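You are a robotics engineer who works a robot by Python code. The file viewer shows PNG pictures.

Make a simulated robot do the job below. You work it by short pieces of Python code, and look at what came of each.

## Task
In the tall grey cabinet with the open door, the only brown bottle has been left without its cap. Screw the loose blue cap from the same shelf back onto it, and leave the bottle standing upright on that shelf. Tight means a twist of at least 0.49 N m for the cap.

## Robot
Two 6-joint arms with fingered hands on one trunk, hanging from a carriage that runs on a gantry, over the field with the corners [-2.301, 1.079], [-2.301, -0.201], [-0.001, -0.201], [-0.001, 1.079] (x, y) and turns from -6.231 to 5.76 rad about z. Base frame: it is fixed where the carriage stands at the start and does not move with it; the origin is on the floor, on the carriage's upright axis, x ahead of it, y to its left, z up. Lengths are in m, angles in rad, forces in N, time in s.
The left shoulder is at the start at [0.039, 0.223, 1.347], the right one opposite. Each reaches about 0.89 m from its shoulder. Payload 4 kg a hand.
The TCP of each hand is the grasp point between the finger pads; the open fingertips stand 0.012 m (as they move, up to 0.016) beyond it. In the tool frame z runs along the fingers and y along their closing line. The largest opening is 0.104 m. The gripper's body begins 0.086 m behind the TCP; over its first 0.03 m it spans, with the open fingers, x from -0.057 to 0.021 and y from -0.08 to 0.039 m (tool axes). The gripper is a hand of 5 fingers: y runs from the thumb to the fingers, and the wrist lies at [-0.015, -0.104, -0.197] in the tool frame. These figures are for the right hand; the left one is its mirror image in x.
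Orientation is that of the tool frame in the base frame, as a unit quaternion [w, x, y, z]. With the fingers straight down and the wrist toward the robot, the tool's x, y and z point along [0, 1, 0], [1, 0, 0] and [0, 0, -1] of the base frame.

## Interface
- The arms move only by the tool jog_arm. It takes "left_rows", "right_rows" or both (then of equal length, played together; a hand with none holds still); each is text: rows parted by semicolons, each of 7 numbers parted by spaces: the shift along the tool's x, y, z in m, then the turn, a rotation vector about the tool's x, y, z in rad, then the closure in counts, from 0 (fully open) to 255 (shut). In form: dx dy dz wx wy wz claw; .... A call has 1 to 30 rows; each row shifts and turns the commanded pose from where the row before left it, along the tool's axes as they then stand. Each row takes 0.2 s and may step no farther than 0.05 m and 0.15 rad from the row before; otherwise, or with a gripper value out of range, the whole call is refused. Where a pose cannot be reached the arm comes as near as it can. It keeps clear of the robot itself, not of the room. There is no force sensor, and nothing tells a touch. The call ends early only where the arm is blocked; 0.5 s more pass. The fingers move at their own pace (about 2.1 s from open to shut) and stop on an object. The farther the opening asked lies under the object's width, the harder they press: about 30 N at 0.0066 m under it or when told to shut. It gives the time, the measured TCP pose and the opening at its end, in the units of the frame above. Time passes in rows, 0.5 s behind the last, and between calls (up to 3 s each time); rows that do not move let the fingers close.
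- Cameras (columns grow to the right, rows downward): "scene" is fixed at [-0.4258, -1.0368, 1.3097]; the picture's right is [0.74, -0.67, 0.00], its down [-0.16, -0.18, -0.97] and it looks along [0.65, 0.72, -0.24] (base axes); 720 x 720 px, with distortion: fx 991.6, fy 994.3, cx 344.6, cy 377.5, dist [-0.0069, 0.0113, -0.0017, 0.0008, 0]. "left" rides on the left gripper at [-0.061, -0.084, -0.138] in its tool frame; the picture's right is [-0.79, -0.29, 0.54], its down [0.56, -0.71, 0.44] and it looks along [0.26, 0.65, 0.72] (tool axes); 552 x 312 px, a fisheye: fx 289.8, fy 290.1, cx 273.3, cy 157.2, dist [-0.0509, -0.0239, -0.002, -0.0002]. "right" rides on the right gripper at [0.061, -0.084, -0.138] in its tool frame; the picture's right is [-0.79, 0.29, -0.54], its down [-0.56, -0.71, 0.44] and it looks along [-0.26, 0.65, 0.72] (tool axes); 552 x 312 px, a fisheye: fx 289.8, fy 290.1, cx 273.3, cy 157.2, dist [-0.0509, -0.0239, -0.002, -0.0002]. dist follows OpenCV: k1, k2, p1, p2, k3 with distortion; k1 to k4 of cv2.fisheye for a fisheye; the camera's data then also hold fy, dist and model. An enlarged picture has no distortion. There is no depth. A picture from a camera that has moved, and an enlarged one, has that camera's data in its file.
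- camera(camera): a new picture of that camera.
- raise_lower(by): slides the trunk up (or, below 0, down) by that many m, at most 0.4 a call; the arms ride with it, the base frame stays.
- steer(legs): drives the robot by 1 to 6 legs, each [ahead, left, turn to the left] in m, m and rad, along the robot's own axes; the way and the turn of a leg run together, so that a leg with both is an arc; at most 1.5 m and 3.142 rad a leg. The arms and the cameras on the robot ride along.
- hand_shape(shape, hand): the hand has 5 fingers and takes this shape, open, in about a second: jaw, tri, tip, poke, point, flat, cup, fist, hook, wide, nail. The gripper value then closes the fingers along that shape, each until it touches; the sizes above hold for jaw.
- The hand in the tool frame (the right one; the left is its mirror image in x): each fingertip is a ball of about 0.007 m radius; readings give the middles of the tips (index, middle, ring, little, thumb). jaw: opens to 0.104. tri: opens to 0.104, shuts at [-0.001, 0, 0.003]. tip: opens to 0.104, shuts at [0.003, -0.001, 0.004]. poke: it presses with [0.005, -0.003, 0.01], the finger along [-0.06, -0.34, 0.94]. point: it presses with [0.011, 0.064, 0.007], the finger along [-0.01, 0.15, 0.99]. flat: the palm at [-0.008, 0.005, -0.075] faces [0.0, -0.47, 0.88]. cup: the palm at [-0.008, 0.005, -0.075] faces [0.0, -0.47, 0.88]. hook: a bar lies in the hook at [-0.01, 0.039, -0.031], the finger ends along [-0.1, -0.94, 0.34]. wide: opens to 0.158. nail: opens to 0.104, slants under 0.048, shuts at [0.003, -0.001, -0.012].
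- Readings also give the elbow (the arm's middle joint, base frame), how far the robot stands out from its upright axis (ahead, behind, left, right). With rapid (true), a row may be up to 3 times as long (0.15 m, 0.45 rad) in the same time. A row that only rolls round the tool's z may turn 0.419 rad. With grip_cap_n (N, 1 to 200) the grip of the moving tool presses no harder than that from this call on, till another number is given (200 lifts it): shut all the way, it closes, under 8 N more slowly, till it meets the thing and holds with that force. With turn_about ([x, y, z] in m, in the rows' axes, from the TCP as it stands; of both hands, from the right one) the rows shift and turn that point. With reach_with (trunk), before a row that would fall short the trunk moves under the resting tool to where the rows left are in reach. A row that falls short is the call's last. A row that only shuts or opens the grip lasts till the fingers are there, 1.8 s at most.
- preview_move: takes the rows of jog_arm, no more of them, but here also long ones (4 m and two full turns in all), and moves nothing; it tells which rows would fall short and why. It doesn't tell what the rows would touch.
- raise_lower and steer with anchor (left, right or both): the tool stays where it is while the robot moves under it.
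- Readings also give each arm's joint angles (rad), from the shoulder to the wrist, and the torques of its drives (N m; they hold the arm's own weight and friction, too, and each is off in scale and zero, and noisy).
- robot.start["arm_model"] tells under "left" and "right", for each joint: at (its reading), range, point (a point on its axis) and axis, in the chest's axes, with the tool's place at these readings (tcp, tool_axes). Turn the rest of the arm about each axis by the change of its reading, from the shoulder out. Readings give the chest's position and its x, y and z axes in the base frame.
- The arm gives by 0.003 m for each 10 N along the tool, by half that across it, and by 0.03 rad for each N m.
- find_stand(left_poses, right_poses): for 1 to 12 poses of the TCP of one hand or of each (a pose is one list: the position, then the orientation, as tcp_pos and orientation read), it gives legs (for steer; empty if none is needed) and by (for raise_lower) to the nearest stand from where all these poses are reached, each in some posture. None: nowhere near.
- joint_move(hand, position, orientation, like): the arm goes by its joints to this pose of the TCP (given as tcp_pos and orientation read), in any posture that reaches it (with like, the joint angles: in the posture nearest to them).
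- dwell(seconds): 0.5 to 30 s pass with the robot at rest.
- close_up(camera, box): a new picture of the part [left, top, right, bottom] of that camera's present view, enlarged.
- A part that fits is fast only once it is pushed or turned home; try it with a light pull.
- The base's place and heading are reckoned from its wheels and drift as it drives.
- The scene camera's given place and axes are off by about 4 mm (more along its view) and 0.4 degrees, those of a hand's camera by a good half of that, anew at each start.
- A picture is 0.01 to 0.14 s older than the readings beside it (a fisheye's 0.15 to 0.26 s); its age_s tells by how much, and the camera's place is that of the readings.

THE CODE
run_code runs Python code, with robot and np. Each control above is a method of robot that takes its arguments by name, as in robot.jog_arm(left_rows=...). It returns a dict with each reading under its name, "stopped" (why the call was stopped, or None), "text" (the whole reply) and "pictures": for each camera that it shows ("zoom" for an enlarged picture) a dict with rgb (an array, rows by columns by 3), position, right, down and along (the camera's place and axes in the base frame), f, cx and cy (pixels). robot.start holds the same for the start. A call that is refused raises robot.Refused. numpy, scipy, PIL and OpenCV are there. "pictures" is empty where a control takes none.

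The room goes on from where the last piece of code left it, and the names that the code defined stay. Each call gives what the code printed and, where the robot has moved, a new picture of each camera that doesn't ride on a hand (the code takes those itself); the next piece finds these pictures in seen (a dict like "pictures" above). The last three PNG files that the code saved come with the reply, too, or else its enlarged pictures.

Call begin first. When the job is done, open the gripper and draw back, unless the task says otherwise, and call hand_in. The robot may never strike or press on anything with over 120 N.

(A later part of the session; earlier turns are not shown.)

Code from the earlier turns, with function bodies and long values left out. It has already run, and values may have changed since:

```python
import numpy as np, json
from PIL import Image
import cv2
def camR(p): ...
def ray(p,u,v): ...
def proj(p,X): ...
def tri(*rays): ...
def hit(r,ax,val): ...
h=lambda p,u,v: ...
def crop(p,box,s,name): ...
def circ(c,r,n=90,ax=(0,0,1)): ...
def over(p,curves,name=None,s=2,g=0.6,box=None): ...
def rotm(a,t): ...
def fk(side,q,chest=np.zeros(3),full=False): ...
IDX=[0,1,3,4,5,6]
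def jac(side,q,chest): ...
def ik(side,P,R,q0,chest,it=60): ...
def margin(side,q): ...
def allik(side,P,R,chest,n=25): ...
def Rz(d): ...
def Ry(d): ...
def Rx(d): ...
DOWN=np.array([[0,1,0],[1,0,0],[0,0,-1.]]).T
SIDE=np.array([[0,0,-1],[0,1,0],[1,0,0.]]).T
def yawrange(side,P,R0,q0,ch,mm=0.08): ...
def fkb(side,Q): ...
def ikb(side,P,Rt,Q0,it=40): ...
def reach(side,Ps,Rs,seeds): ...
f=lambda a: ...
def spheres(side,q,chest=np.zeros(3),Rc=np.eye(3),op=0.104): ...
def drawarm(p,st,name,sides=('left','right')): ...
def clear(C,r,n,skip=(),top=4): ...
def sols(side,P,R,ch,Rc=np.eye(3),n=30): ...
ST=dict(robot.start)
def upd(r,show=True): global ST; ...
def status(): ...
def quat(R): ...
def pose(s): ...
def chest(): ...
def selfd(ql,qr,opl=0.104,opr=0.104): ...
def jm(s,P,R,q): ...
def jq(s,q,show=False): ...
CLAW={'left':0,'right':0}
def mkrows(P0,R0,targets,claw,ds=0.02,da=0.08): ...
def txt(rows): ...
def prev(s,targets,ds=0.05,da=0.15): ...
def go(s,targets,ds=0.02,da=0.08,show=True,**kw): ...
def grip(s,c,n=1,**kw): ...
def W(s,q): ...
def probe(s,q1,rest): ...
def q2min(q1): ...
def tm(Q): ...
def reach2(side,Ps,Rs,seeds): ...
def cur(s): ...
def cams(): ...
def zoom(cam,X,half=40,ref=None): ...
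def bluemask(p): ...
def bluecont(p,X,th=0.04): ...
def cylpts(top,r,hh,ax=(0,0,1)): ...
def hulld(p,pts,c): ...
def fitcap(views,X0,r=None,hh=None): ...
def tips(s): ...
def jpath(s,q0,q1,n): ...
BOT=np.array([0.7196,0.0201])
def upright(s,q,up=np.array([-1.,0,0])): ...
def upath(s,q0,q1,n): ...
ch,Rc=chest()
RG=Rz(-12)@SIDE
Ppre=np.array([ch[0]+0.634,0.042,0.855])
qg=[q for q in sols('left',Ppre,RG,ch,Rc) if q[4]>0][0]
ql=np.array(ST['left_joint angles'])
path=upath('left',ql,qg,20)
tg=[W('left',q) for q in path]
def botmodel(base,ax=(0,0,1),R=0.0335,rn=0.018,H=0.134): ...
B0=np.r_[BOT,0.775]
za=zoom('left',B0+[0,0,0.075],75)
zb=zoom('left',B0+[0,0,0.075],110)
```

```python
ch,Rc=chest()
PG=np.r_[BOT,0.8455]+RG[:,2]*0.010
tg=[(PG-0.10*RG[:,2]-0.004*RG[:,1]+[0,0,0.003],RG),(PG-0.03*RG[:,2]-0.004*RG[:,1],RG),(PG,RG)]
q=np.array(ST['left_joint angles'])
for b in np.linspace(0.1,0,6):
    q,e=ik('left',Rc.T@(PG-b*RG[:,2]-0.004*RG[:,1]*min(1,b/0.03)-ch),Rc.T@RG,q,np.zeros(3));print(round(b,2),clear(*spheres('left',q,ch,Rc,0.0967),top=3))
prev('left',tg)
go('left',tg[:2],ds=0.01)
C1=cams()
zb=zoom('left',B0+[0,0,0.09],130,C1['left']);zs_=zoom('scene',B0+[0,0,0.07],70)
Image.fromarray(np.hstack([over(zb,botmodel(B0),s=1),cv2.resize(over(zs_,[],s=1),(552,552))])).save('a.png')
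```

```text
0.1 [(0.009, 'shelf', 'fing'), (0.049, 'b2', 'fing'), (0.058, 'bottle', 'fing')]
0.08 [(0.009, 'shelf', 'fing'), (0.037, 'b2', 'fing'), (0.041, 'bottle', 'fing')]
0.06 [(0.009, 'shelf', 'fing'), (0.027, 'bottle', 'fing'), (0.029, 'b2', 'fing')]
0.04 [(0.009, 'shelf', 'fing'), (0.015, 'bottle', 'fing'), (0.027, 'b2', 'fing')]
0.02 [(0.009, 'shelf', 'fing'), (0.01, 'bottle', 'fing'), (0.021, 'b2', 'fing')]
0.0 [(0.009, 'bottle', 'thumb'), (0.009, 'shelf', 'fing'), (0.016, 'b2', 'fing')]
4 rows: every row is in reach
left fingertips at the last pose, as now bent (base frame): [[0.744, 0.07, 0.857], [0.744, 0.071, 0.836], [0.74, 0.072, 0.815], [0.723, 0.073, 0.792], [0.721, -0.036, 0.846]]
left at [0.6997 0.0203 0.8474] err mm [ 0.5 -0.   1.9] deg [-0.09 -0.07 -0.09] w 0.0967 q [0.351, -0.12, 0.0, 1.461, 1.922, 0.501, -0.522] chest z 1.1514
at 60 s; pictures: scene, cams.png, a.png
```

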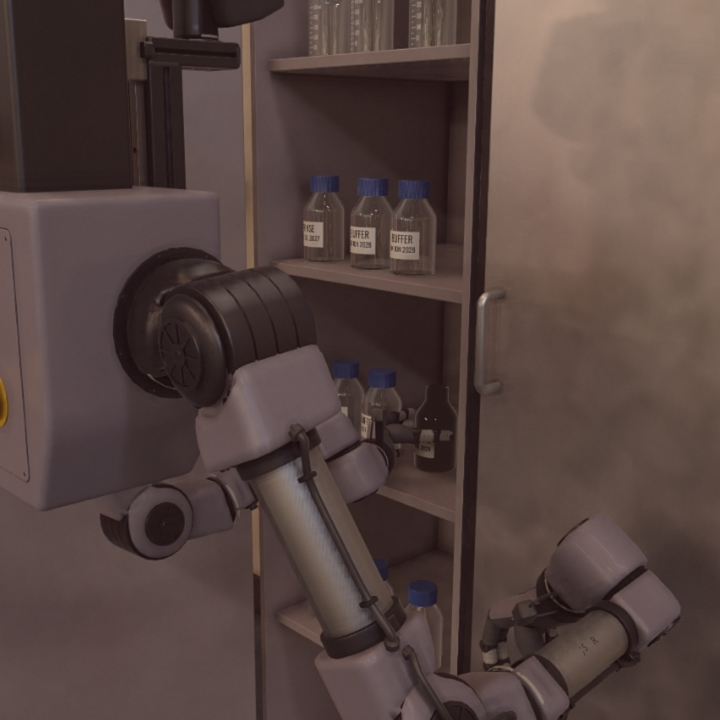

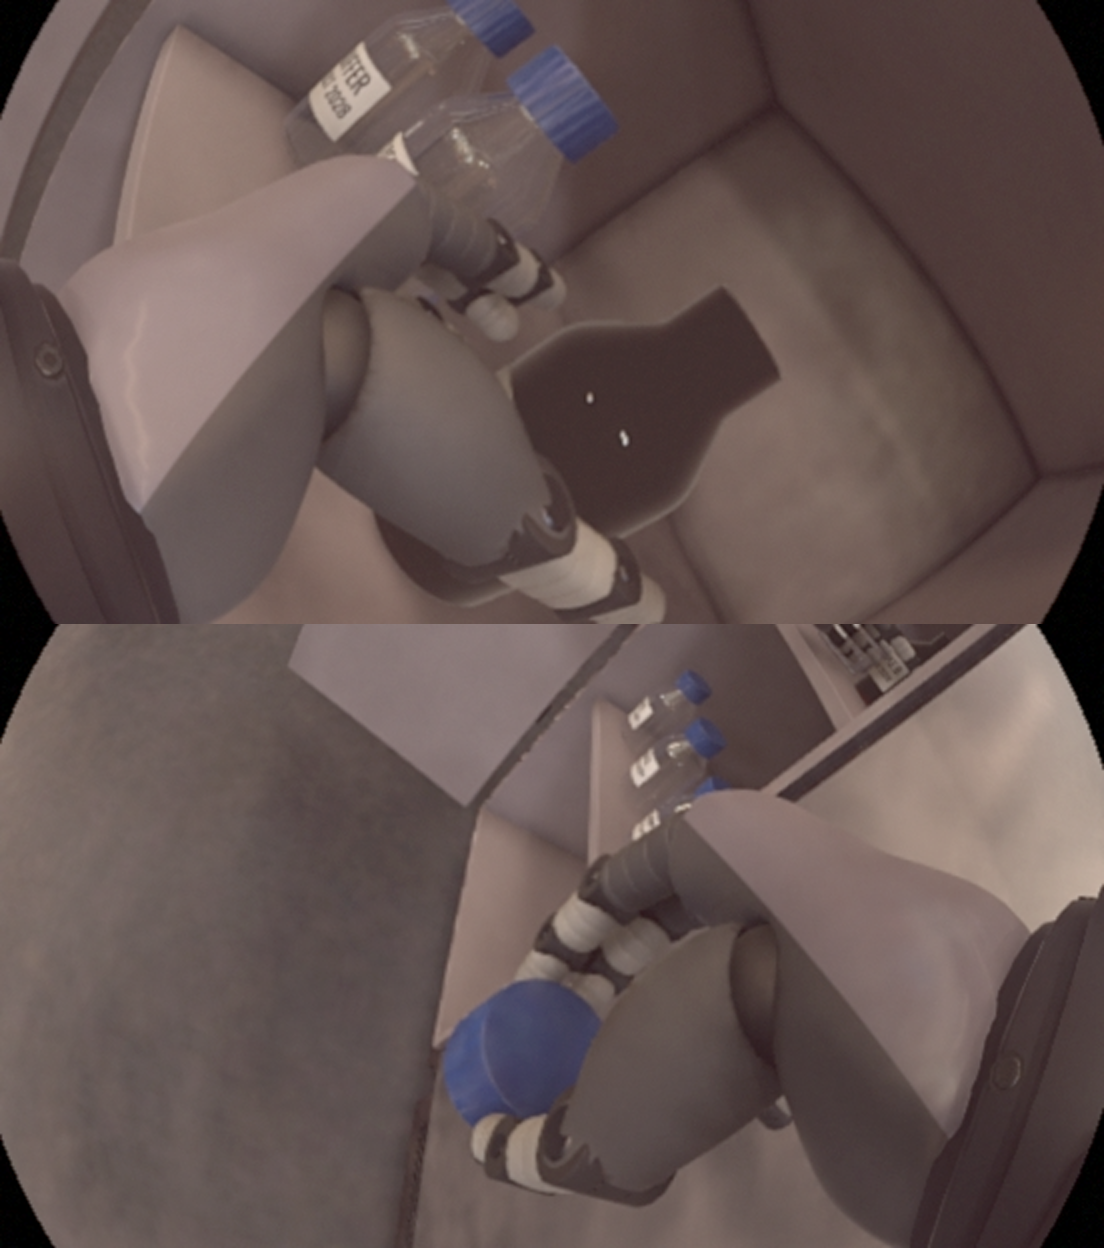

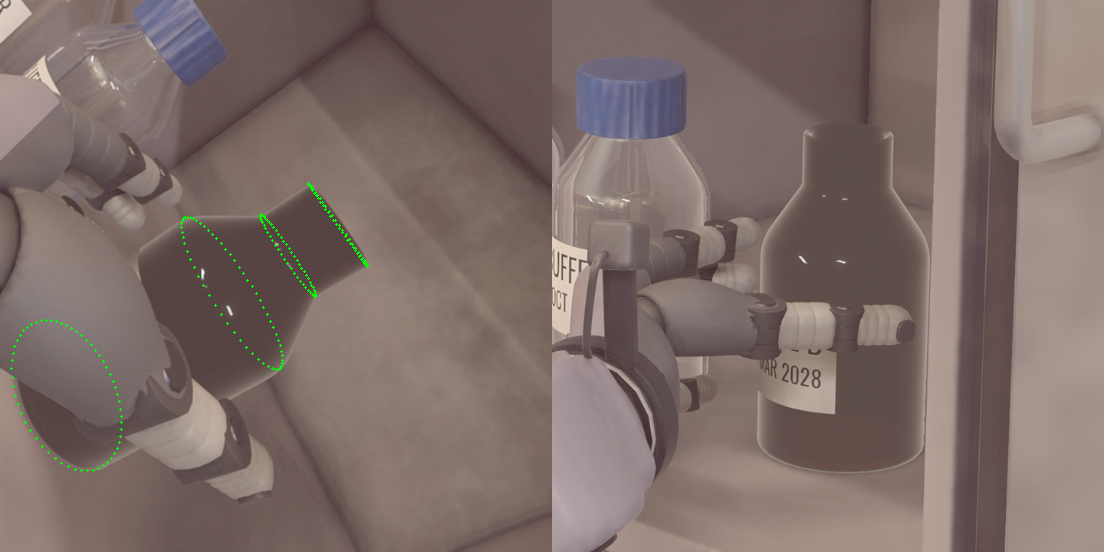

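```python
PG[2]=0.8445
go('left',[(PG,RG)],ds=0.008)
def lview(half=130):
    P,R=pose('left');return zoom('left',P+R@np.array([-0.02,0,-0.01]),half)
z1=lview()
grip('left',60,2)
grip('left',255,6,grip_cap_n=7)
z2=lview()
grip('left',255,4,grip_cap_n=30)
z3=lview()
status()
PGm,RGm=pose('left')
zs_=zoom('scene',B0+[0,0,0.07],70)
Image.fromarray(np.vstack([np.hstack([over(z,botmodel(B0),s=1) for z in(z1,z2)]),np.hstack([over(z3,botmodel(B0),s=1),cv2.resize(over(zs_,[],s=1),(552,552))])])).save('a.png')
```

```text
left at [0.7292 0.0168 0.8444] err mm [-0.2 -1.2 -0.1] deg [ 0.08 -0.01 -0.26] w 0.0967 q [0.452, -0.126, 0.0, 1.307, 1.815, 0.499, -0.405] chest z 1.1514
left w 0.0788 [[-0.0107, 0.0463, 0.0039], [0.0094, 0.0465, 0.004], [0.0304, 0.0471, 0.0], [0.0534, 0.0458, -0.0141], [-0.0004, -0.0466, 0.0027]]
left w 0.0621 [[-0.0089, 0.0381, 0.0041], [0.0107, 0.0372, 0.0042], [0.0287, 0.0382, 0.0], [0.0511, 0.0389, -0.0116], [0.0, -0.0404, 0.0028]]
left w 0.0553 [[-0.0089, 0.0381, 0.0041], [0.0107, 0.0372, 0.0042], [0.0292, 0.038, 0.0011], [0.0503, 0.0381, -0.0122], [0.0002, -0.0373, 0.0033]]
left [0.7294, 0.0173, 0.8442] [0.703, 0.076, 0.704, -0.074] w 0.0553 q [0.452, -0.126, 0.0, 1.306, 1.817, 0.499, -0.408] tq [15.02, -2.23, 0.1, 9.25, -0.12, -0.27, -0.05]
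right [0.4003, -0.4072, 0.6921] [0.002, 0.132, 0.991, 0.0] w 0.0386 q [0.101, 0.431, 0.0, 1.595, -2.091, 1.503, 1.864] tq [12.15, 5.26, -0.27, 5.3, 1.19, -0.29, 0.0]
t 66.0 chest [-0.0197, -0.1881, 1.1514] base [-0.0221, -0.1895, 0.006]
at 66 s; pictures: scene, a.png
```

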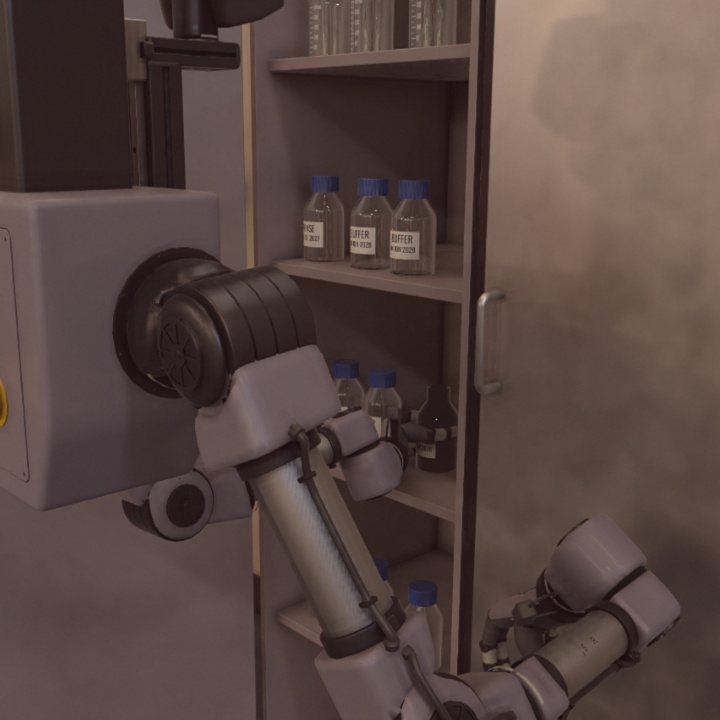

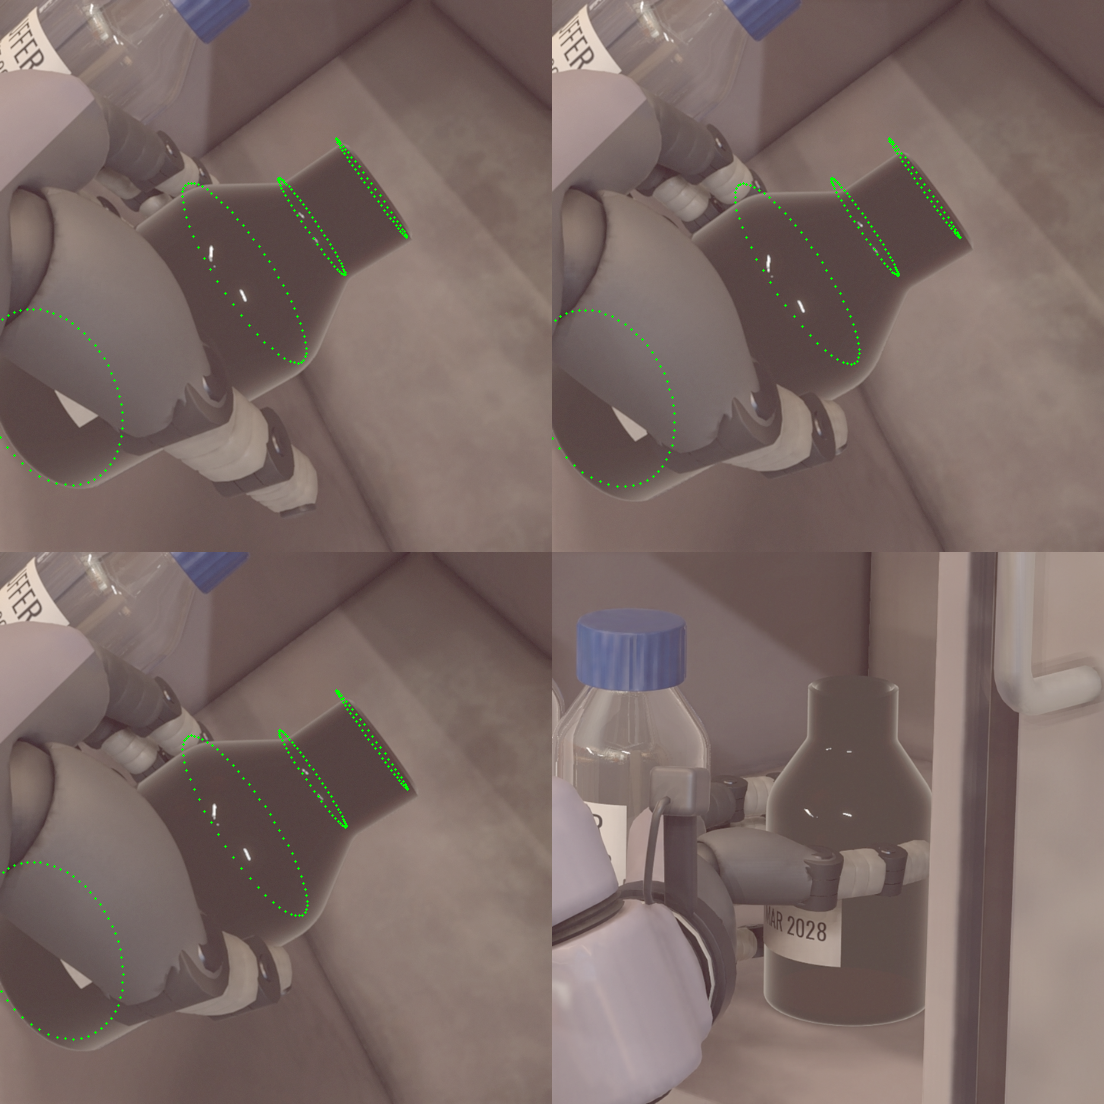

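```python
LBOX=[int(v) for v in np.r_[proj(C1['left'],pose('left')[0])[0]*0+[190,52],450,312]]
def lfix(): return robot.close_up(camera='left',box=LBOX)['pictures']['zoom']
Lg=lfix()
go('left',[(PGm+[0,0,0.02],RG)],ds=0.005)
La=lfix()
go('left',[(PGm+[0,0,0.025]-0.12*RG[:,2],RG)],ds=0.012)
upd(robot.steer(legs=[[-0.25,0,0]]))
Lb=lfix();print(ST['left_fingertips'])
def edges(p): return cv2.Canny(cv2.GaussianBlur(cv2.cvtColor(p['rgb'],cv2.COLOR_RGB2GRAY),(0,0),1.5),8,20)>0
def cmp(p,ref):
    a=over(p,[],s=1);a[edges(ref)]=(0,255,0);return a
Image.fromarray(np.hstack([cmp(La,Lg),cmp(Lb,Lg)])).save('a.png')
```

```text
left at [0.7284 0.0176 0.8628] err mm [-1.   0.3 -1.4] deg [ 0.09  0.07 -0.09] w 0.0487 q [0.449, -0.119, 0.0, 1.367, 1.923, 0.515, -0.52] chest z 1.1514
left at [0.6131 0.0418 0.8679] err mm [ 1.1 -0.4 -1.3] deg [0.03 0.24 0.31] w 0.0488 q [0.096, -0.059, 0.0, 1.857, 2.204, 0.564, -0.78] chest z 1.1514
left [0.36, 0.0423, 0.8692] [0.703, 0.07, 0.704, -0.071] w 0.0484 q [0.096, -0.059, 0.0, 1.857, 2.203, 0.562, -0.778] tq [11.68, -1.16, 0.02, 10.6, -0.03, -0.77, -0.01]
right [0.147, -0.408, 0.6926] [0.002, 0.132, 0.991, 0.0] w 0.0382 q [0.101, 0.431, 0.0, 1.595, -2.091, 1.503, 1.864] tq [12.6, 5.21, -0.76, 5.12, 1.1, -0.17, 0.02]
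t 72.0 chest [-0.2726, -0.1888, 1.1507] base [-0.2706, -0.1914, 0.003]
[[-0.0091, 0.0326, 0.0035], [0.0098, 0.034, 0.004], [0.0298, 0.0354, -0.0002], [0.0508, 0.0355, -0.013], [0.0, -0.0364, 0.0042]]
at 72 s; pictures: scene, a.png
```

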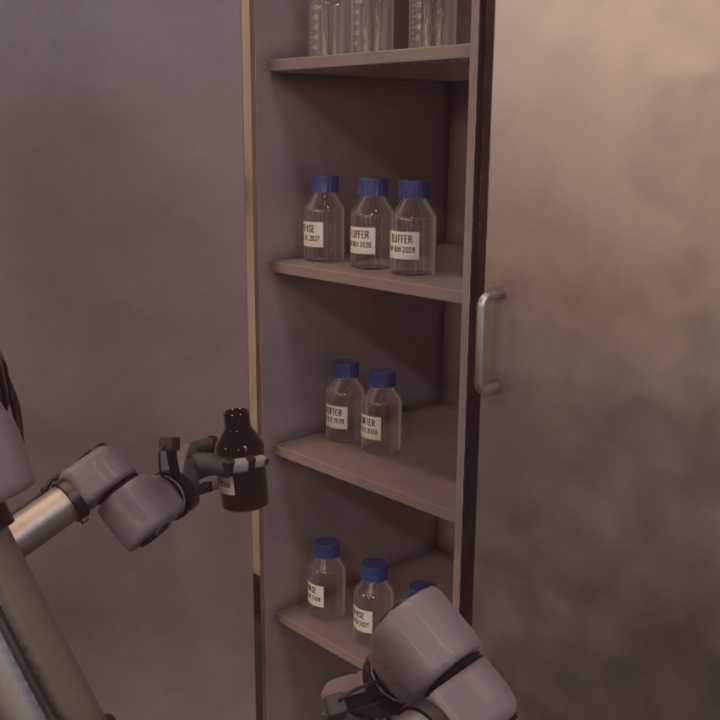

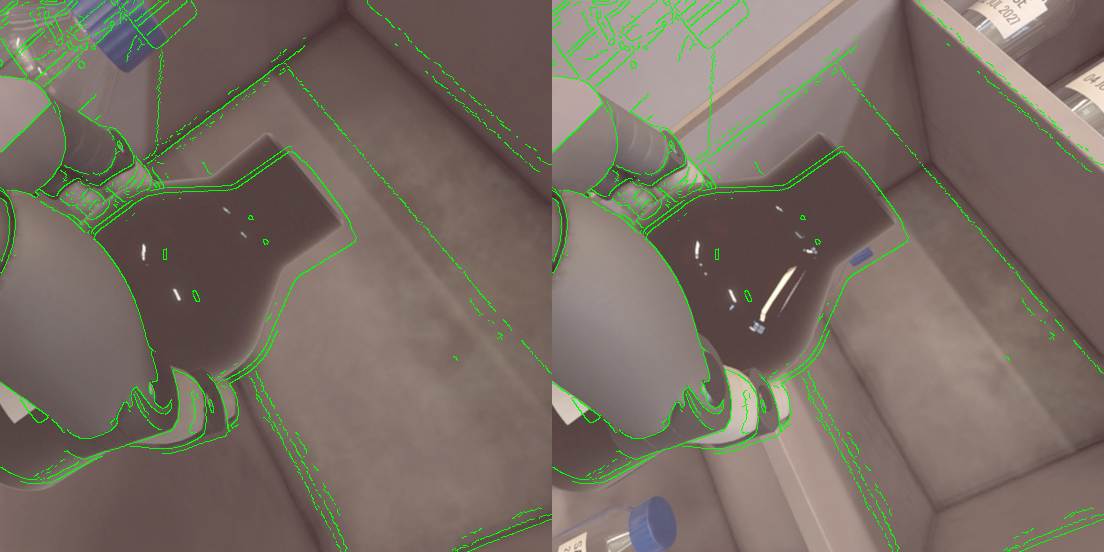

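```python
yaws=list(range(35,146,5));lyaws=list(range(-60,-106,-5))
grid=[(x,y,z) for z in [-0.43,-0.455,-0.48] for x in [0.49,0.52,0.55] for y in [-0.03,-0.05,-0.07]]
n=len(grid)
b2=reach2('right',[g for g in grid for y in yaws],[Rz(y)@DOWN for g in grid for y in yaws],[[0.4,0.07,0,1.3,-2.45,1.45,1.8]])[0].reshape(n,-1)
bl,BL=reach2('left',[np.array(g)-[0,0,0.06]+0.015*(Rz(y)@SIDE)[:,2] for g in grid for y in lyaws],[Rz(y)@SIDE for g in grid for y in lyaws],[[0.1,-0.15,0,1.1,1.9,-0.7,-0.7]]);bl=bl.reshape(n,-1);BL=BL.reshape(n,-1,7)
print(yaws,lyaws)
for g,x2,l,Q in zip(grid,b2,bl,BL):
    print(g,f(x2),f(l),lyaws[l.argmax()],Q[l.argmax()].round(2))
```

```text
[35, 40, 45, 50, 55, 60, 65, 70, 75, 80, 85, 90, 95, 100, 105, 110, 115, 120, 125, 130, 135, 140, 145] [-60, -65, -70, -75, -80, -85, -90, -95, -100, -105]
(0.49, -0.03, -0.43) ...+#############++.... ....+##### -105 [ 0.32 -0.07  0.    0.92  1.65 -1.16 -0.37]
(0.49, -0.05, -0.43) ..+#############+++.... .....++### -105 [ 0.33 -0.11  0.    0.9   1.62 -1.14 -0.38]
(0.49, -0.07, -0.43) .+##############++..... .......++# -105 [ 0.34 -0.14  0.    0.87  1.61 -1.12 -0.4 ]
(0.52, -0.03, -0.43) ..++###############++++ ...+###### -105 [ 0.49 -0.06  0.    0.63  1.71 -1.18 -0.49]
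(0.52, -0.05, -0.43) .++###############++++. .....+#### -105 [ 0.52 -0.09  0.    0.58  1.71 -1.15 -0.52]
(0.52, -0.07, -0.43) .+################+++.. ......+### -105 [ 0.56 -0.12  0.    0.48  1.72 -1.13 -0.58]
(0.55, -0.03, -0.43) ..++#################+. ..+#####.. -95 [ 0.47 -0.08  0.    0.66  1.79 -1.01 -0.52]
(0.55, -0.05, -0.43) .++###################. ....+###.. -95 [ 0.49 -0.11  0.    0.61  1.8  -0.99 -0.56]
(0.55, -0.07, -0.43) ++####################+ .....+##.. -95 [ 0.54 -0.13  0.    0.52  1.82 -0.98 -0.63]
(0.49, -0.03, -0.455) ..++###############+++. ..+####### -105 [ 0.45 -0.06  0.    0.6   1.74 -1.19 -0.57]
(0.49, -0.05, -0.455) .++###############+++.. ....+##### -105 [ 0.47 -0.09  0.    0.54  1.74 -1.17 -0.6 ]
(0.49, -0.07, -0.455) .+################++... ......+### -105 [ 0.55 -0.12  0.    0.38  1.77 -1.16 -0.7 ]
(0.52, -0.03, -0.455) ..++##################+ .++#####.. -95 [ 0.42 -0.07  0.    0.63  1.84 -1.04 -0.61]
(0.52, -0.05, -0.455) .++###################+ ...++###.. -95 [ 0.45 -0.1   0.    0.57  1.84 -1.02 -0.65]
(0.52, -0.07, -0.455) ++###################++ .....+##.. -95 [ 0.52 -0.13  0.    0.44  1.89 -1.02 -0.74]
(0.55, -0.03, -0.455) ..+#################... ++####.... -85 [ 0.44 -0.09  0.    0.58  1.98 -0.9  -0.72]
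(0.55, -0.05, -0.455) .++#################+.. ..+###.... -85 [ 0.49 -0.11  0.    0.47  2.03 -0.9  -0.81]
(0.55, -0.07, -0.455) ++###################.. ...+#..... -80 [ 0.42 -0.16  0.    0.57  2.07 -0.8  -0.85]
(0.49, -0.03, -0.48) ..++#################++ ++######.. -95 [ 0.42 -0.06  0.    0.52  1.9  -1.08 -0.74]
(0.49, -0.05, -0.48) .++##################++ ..++####.. -95 [ 0.49 -0.09  0.    0.38  1.94 -1.08 -0.83]
(0.49, -0.07, -0.48) ++##################+++ ....++#... -90 [ 0.36 -0.14  0.    0.59  1.94 -0.95 -0.78]
(0.52, -0.03, -0.48) ..+###################+ +#####.... -85 [ 0.48 -0.07  0.    0.37  2.1  -0.99 -0.91]
(0.52, -0.05, -0.48) .+####################+ .++##..... -80 [ 0.38 -0.12  0.    0.54  2.13 -0.86 -0.92]
(0.52, -0.07, -0.48) ++####################+ ..+##..... -80 [ 0.46 -0.14  0.    0.36  2.21 -0.9  -1.04]
(0.55, -0.03, -0.48) ..+###############+.... ##........ -65 [ 0.45 -0.12  0.    0.32  2.55 -0.85 -1.27]
(0.55, -0.05, -0.48) .+#################.... .......... -60 [0. 0. 0. 0. 0. 0. 0.]
(0.55, -0.07, -0.48) +##################.... .......... -60 [0. 0. 0. 0. 0. 0. 0.]
at 72 s; pictures: none, as the robot has not moved
```

```python
upd(robot.steer(legs=[[-0.03,0.11,0]]),False)
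upd(robot.raise_lower(by=0.22),False)
ch,Rc=chest();print(ch)
RS=Rz(-90)@SIDE;PS=ch+np.array([0.51,-0.06,-0.515])
qs,e=ik('left',Rc.T@(PS-ch),Rc.T@RS,[0.35,-0.1,0,0.7,1.85,-0.95,-0.65],np.zeros(3));print(qs,e)
ql=np.array(ST['left_joint angles']);QOUT=ql.copy()
qmid=upright('left',[-0.1,-0.05,0,1.7,1.85,-0.1,-0.4])
path=upath('left',ql,qmid,13)+upath('left',qmid,qs,17)
for q in path[::3]+[path[-1]]: print(q.round(2),W('left',q)[0],'tm%.2f'%tm(q)[0],clear(*spheres('left',q,ch,Rc),top=1,skip=('bottle','neck')),selfd(q,ST['right_joint angles'],0.07,0.04))
tg=[W('left',q) for q in path]
prev('left',tg,10,10)
```

```text
[-0.3052 -0.08    1.3701]
[ 0.2947 -0.1194  0.      0.8306  1.8073 -0.9251 -0.5633] 3.502337673205309e-05
[ 0.07 -0.06  0.    1.84  2.18  0.52 -0.75] [0.323  0.1461 1.0743] tm0.12 [(0.14, 'door', 'fing')] (np.float64(0.276), 'sh', 'sh')
[ 0.01 -0.07  0.    1.78  2.11  0.37 -0.65] [0.3072 0.1242 1.0313] tm0.11 [(0.162, 'door', 'fing')] (np.float64(0.276), 'sh', 'sh')
[-0.05 -0.08  0.    1.74  2.04  0.22 -0.55] [0.2876 0.0999 0.9939] tm0.11 [(0.187, 'door', 'fing')] (np.float64(0.276), 'sh', 'sh')
[-0.09 -0.08  0.    1.7   1.96  0.07 -0.46] [0.2654 0.0739 0.9639] tm0.11 [(0.214, 'door', 'fing')] (np.float64(0.276), 'sh', 'sh')
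[-0.13 -0.07  0.    1.67  1.87 -0.09 -0.37] [0.2422 0.047  0.9423] tm0.11 [(0.244, 'door', 'fing')] (np.float64(0.263), 'thumb', 'fing')
[-0.05 -0.09  0.    1.53  1.87 -0.24 -0.4 ] [0.2537 0.0044 0.925 ] tm0.09 [(0.279, 'door', 'fing')] (np.float64(0.229), 'thumb', 'fing')
[ 0.03 -0.11  0.    1.38  1.87 -0.39 -0.43] [ 0.2567 -0.0369  0.9083] tm0.08 [(0.282, 'door', 'wrist')] (np.float64(0.196), 'thumb', 'fing')
[ 0.1  -0.12  0.    1.23  1.86 -0.54 -0.46] [ 0.2514 -0.0745  0.8921] tm0.07 [(0.269, 'handle', 'fing')] (np.float64(0.167), 'thumb', 'fing')
[ 0.18 -0.12  0.    1.08  1.84 -0.69 -0.5 ] [ 0.2385 -0.1062  0.8769] tm0.06 [(0.26, 'handle', 'fing')] (np.float64(0.146), 'thumb', 'fing')
[ 0.25 -0.12  0.    0.93  1.82 -0.83 -0.54] [ 0.2196 -0.1297  0.8631] tm0.06 [(0.267, 'handle', 'fing')] (np.float64(0.133), 'thumb', 'fing')
[ 0.29 -0.12  0.    0.83  1.81 -0.93 -0.56] [ 0.2048 -0.14    0.8551] tm0.07 [(0.278, 'handle', 'fing')] (np.float64(0.129), 'thumb', 'fing')
30 rows: every row is in reach
left fingertips at the last pose, as now bent (base frame): [[0.239, -0.144, 0.865], [0.239, -0.144, 0.846], [0.241, -0.14, 0.827], [0.241, -0.127, 0.806], [0.17, -0.143, 0.856]]
at 77 s; pictures: scene
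```

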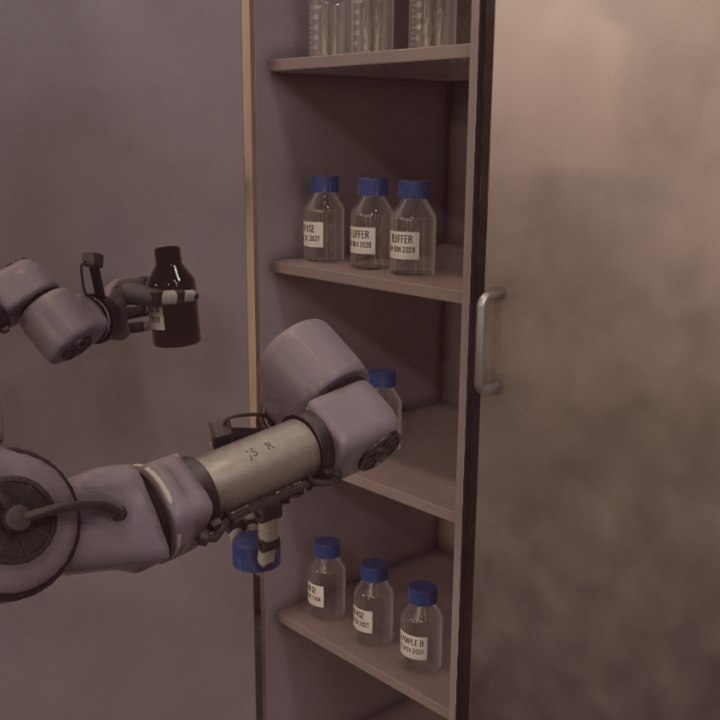

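```python
VB=[]
def botview(cam,half):
    P,R=pose('left');z=zoom(cam,P+R@np.array([0,0,-0.015]),half);VB.append((z,P,R));return z
a1=botview('scene',75)
LPATH=[ql]+path
go('left',tg,0.04,0.12)
upd(robot.dwell(seconds=0.5),False)
a2=botview('scene',95)
C1=cams()
a3=botview('right',90)
a4=lfix();VB.append((a4,)+pose('left'))
Image.fromarray(np.vstack([np.hstack([over(a1,[],s=1),over(a2,[],s=1)]),np.hstack([cv2.resize(over(a3,[],s=1),(720,720)),cv2.resize(cmp(a4,Lb),(720,720))])])).save('a.png')
```

```text
left at [ 0.2074 -0.1428  0.8572] err mm [ 2.6 -2.8  2.1] deg [ 0.12 -0.13 -0.  ] w 0.0477 q [0.307, -0.12, 0.0, 0.808, 1.813, -0.929, -0.578] chest z 1.3715
at 85 s; pictures: scene, cams.png, a.png
```

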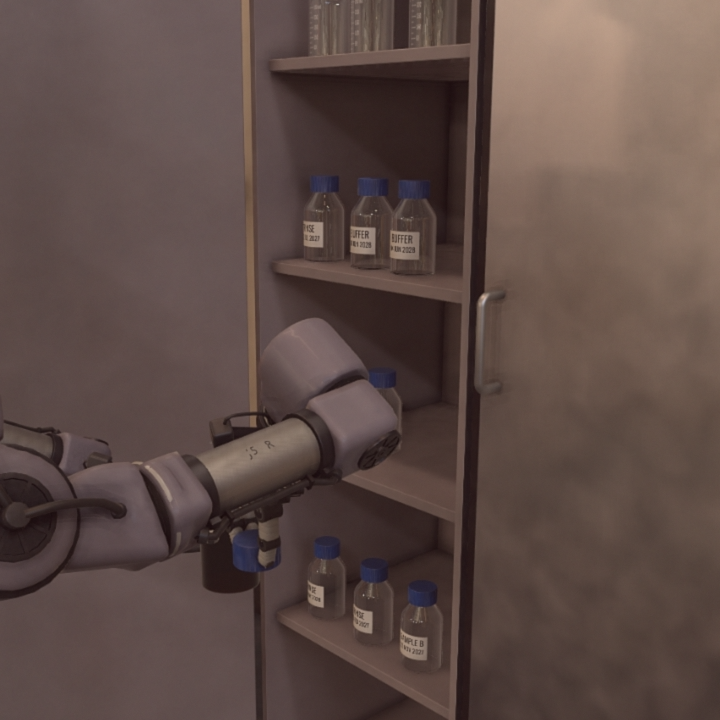

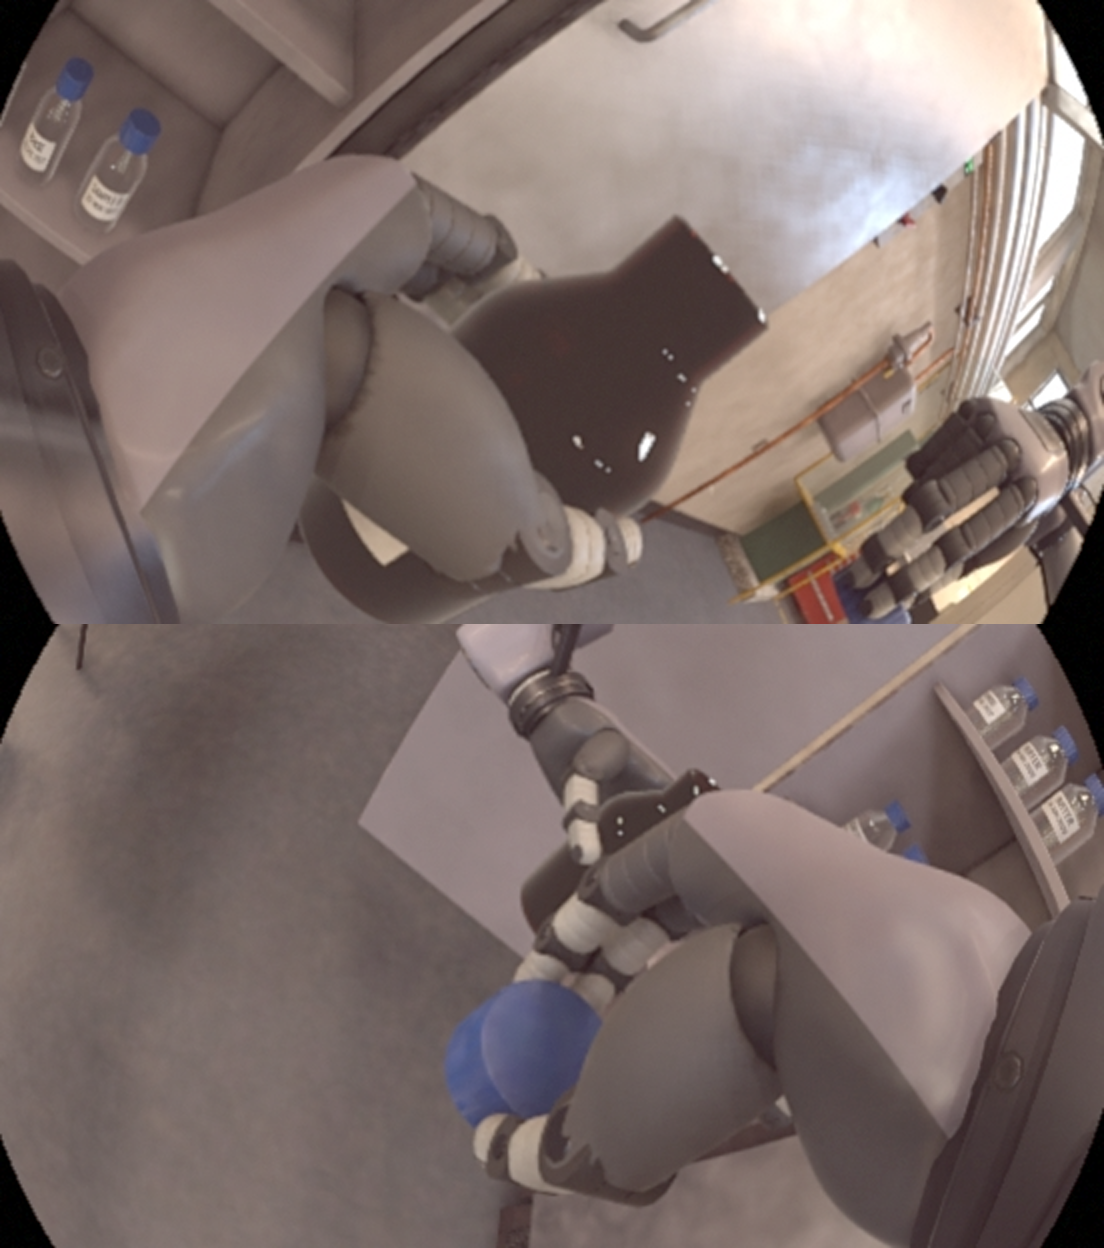

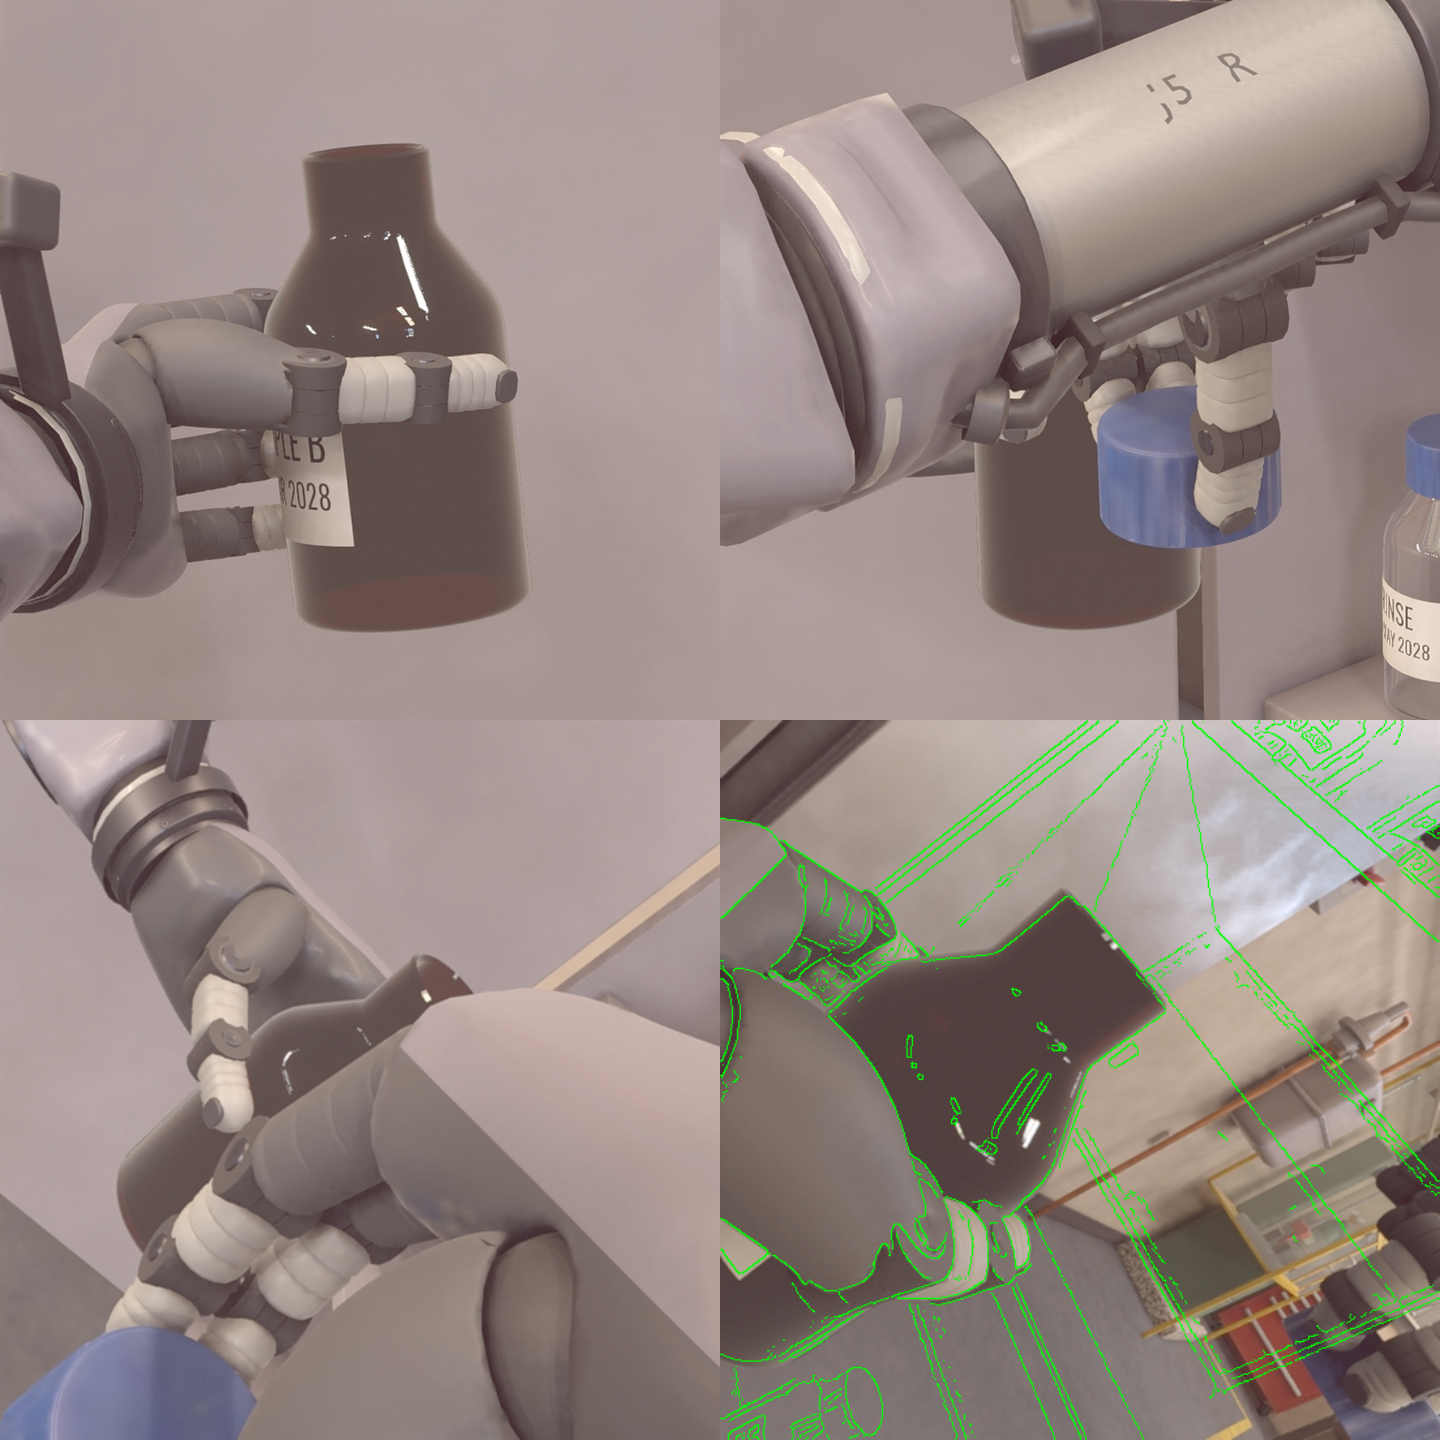

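```python
Pr,Rr=pose('right')
tg=[([Pr[0]+0.03,Pr[1]+0.02,0.98],Rz(85)@DOWN),([0.208,-0.125,0.978],Rz(100)@DOWN)]
prev('right',tg)
go('right',tg,ds=0.015)
upd(robot.dwell(seconds=0.5),False)
C1=cams()
a2=botview('scene',105);a3=botview('right',100)
Image.fromarray(np.hstack([over(a2,[],s=1),cv2.resize(over(a3,[],s=1),(720,720))])).save('a.png')
```

```text
6 rows: every row is in reach
right fingertips at the last pose, as now bent (base frame): [[0.197, -0.101, 0.973], [0.214, -0.097, 0.973], [0.236, -0.124, 1.042], [0.253, -0.124, 1.048], [0.214, -0.152, 0.974]]
right at [ 0.209  -0.1249  0.9765] err mm [ 1.   0.1 -1.5] deg [ 0.01 -0.11 -0.24] w 0.0387 q [0.555, -0.052, 0.0, 1.244, -2.522, 1.84, 1.597] chest z 1.3715
at 89 s; pictures: scene, cams.png, a.png
```

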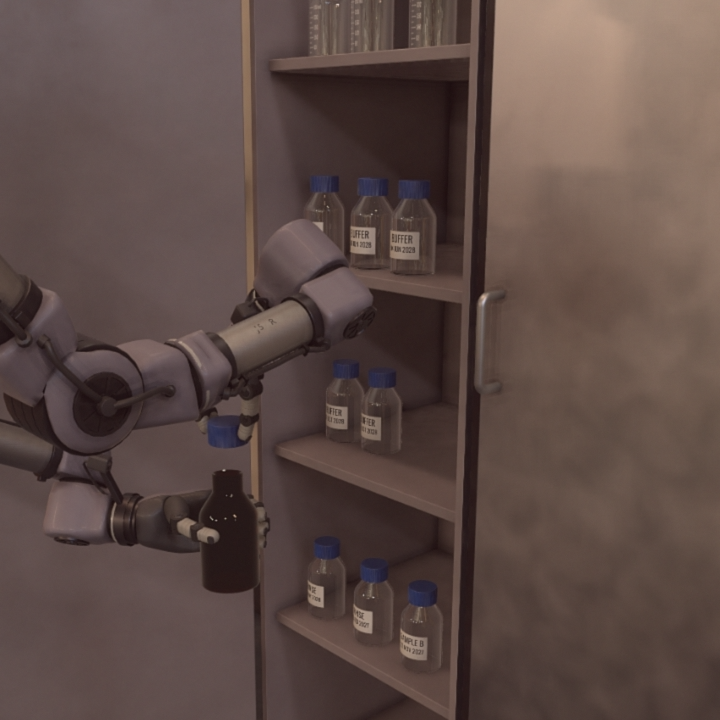

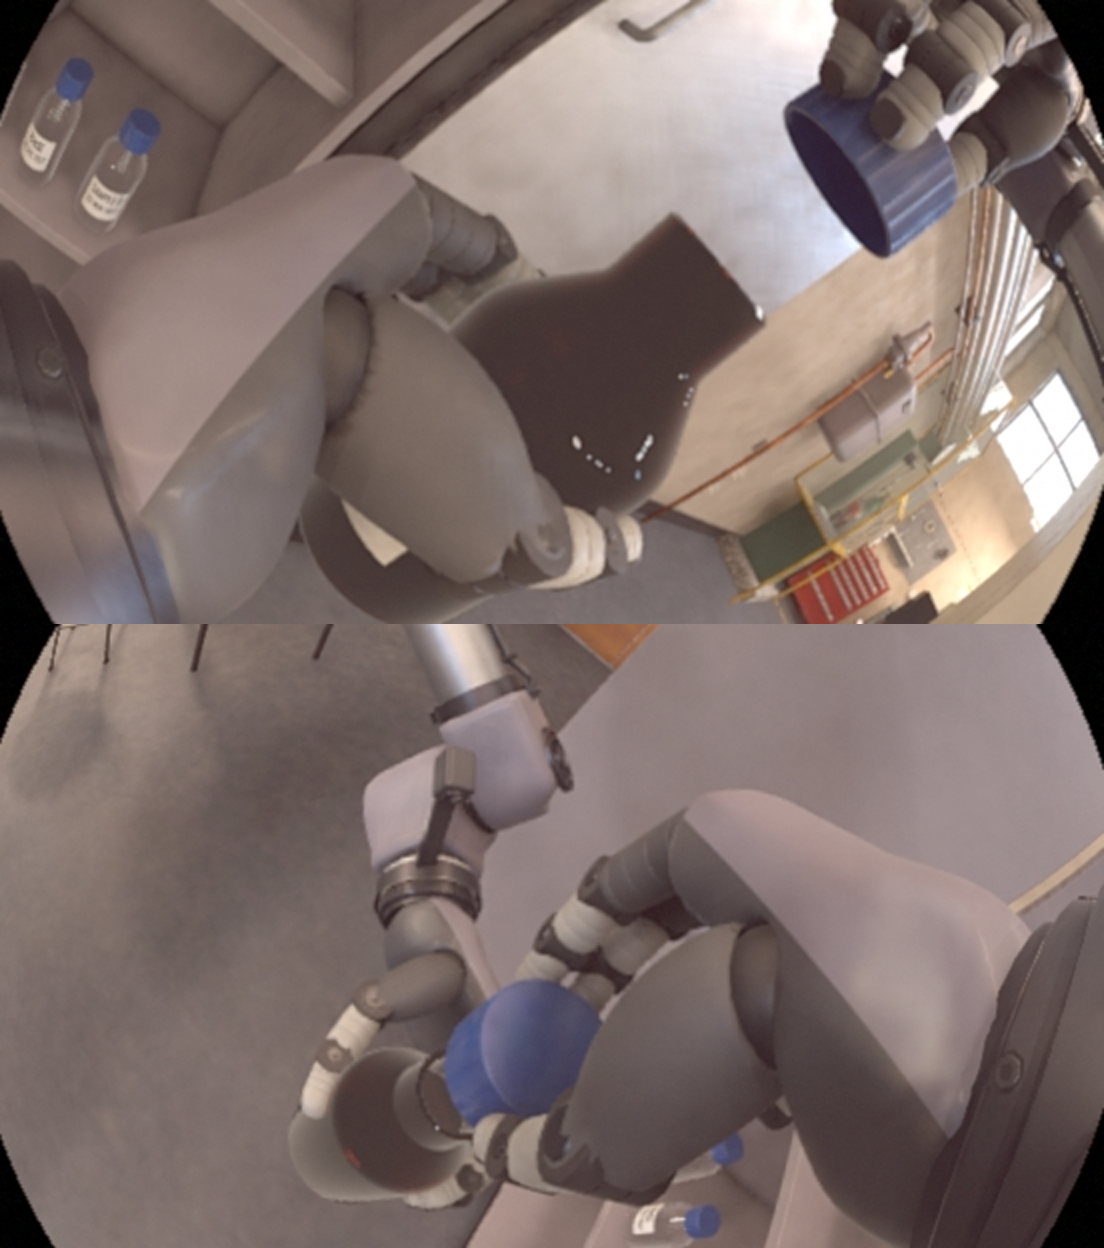

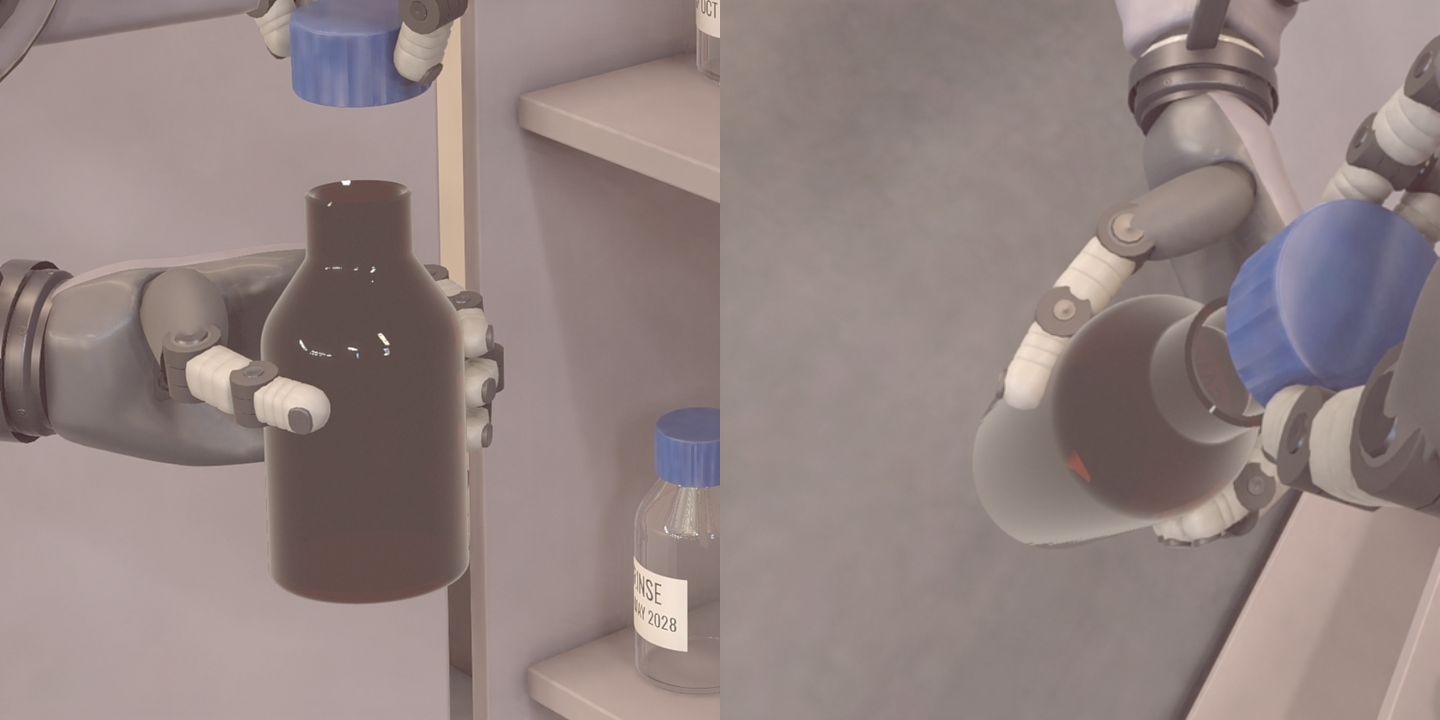

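```python
def plane(v,top,bot):
    z,P,R=v;n=np.cross(ray(z,*top)[1],ray(z,*bot)[1]);return R.T@(n/np.linalg.norm(n))
n1=plane(VB[0],(366,153),(412.5,602));n2=plane(VB[4],(358,194),(371,568))
ax=np.cross(n1,n2);ax/=np.linalg.norm(ax);ax*=-np.sign(ax[0]);print('axis in tool',ax,np.degrees(np.arccos(-ax[0])),'world',pose('left')[1]@ax)
BL=[250,10,540,300]
def lbig(): return robot.close_up(camera='left',box=BL)['pictures']['zoom']
zl=lbig();zs_=zoom('scene',[0.21,-0.125,0.93],60)
Image.fromarray(over(zl,[],s=2)).save('a.png');Image.fromarray(over(zs_,[],s=1)).save('b.png')
print(ST['left_fingertips'],ST['left_gripper_width'])
```

```text
axis in tool [-0.9981  0.0322 -0.0526] 3.5348875286302928 world [0.0302 0.0506 0.9983]
[[-0.0079, 0.0329, 0.0041], [0.0102, 0.0325, 0.0043], [0.029, 0.0331, -0.0006], [0.0508, 0.0337, -0.013], [-0.0006, -0.036, 0.0036]] 0.0477
at 89 s; pictures: a.png, b.png
```

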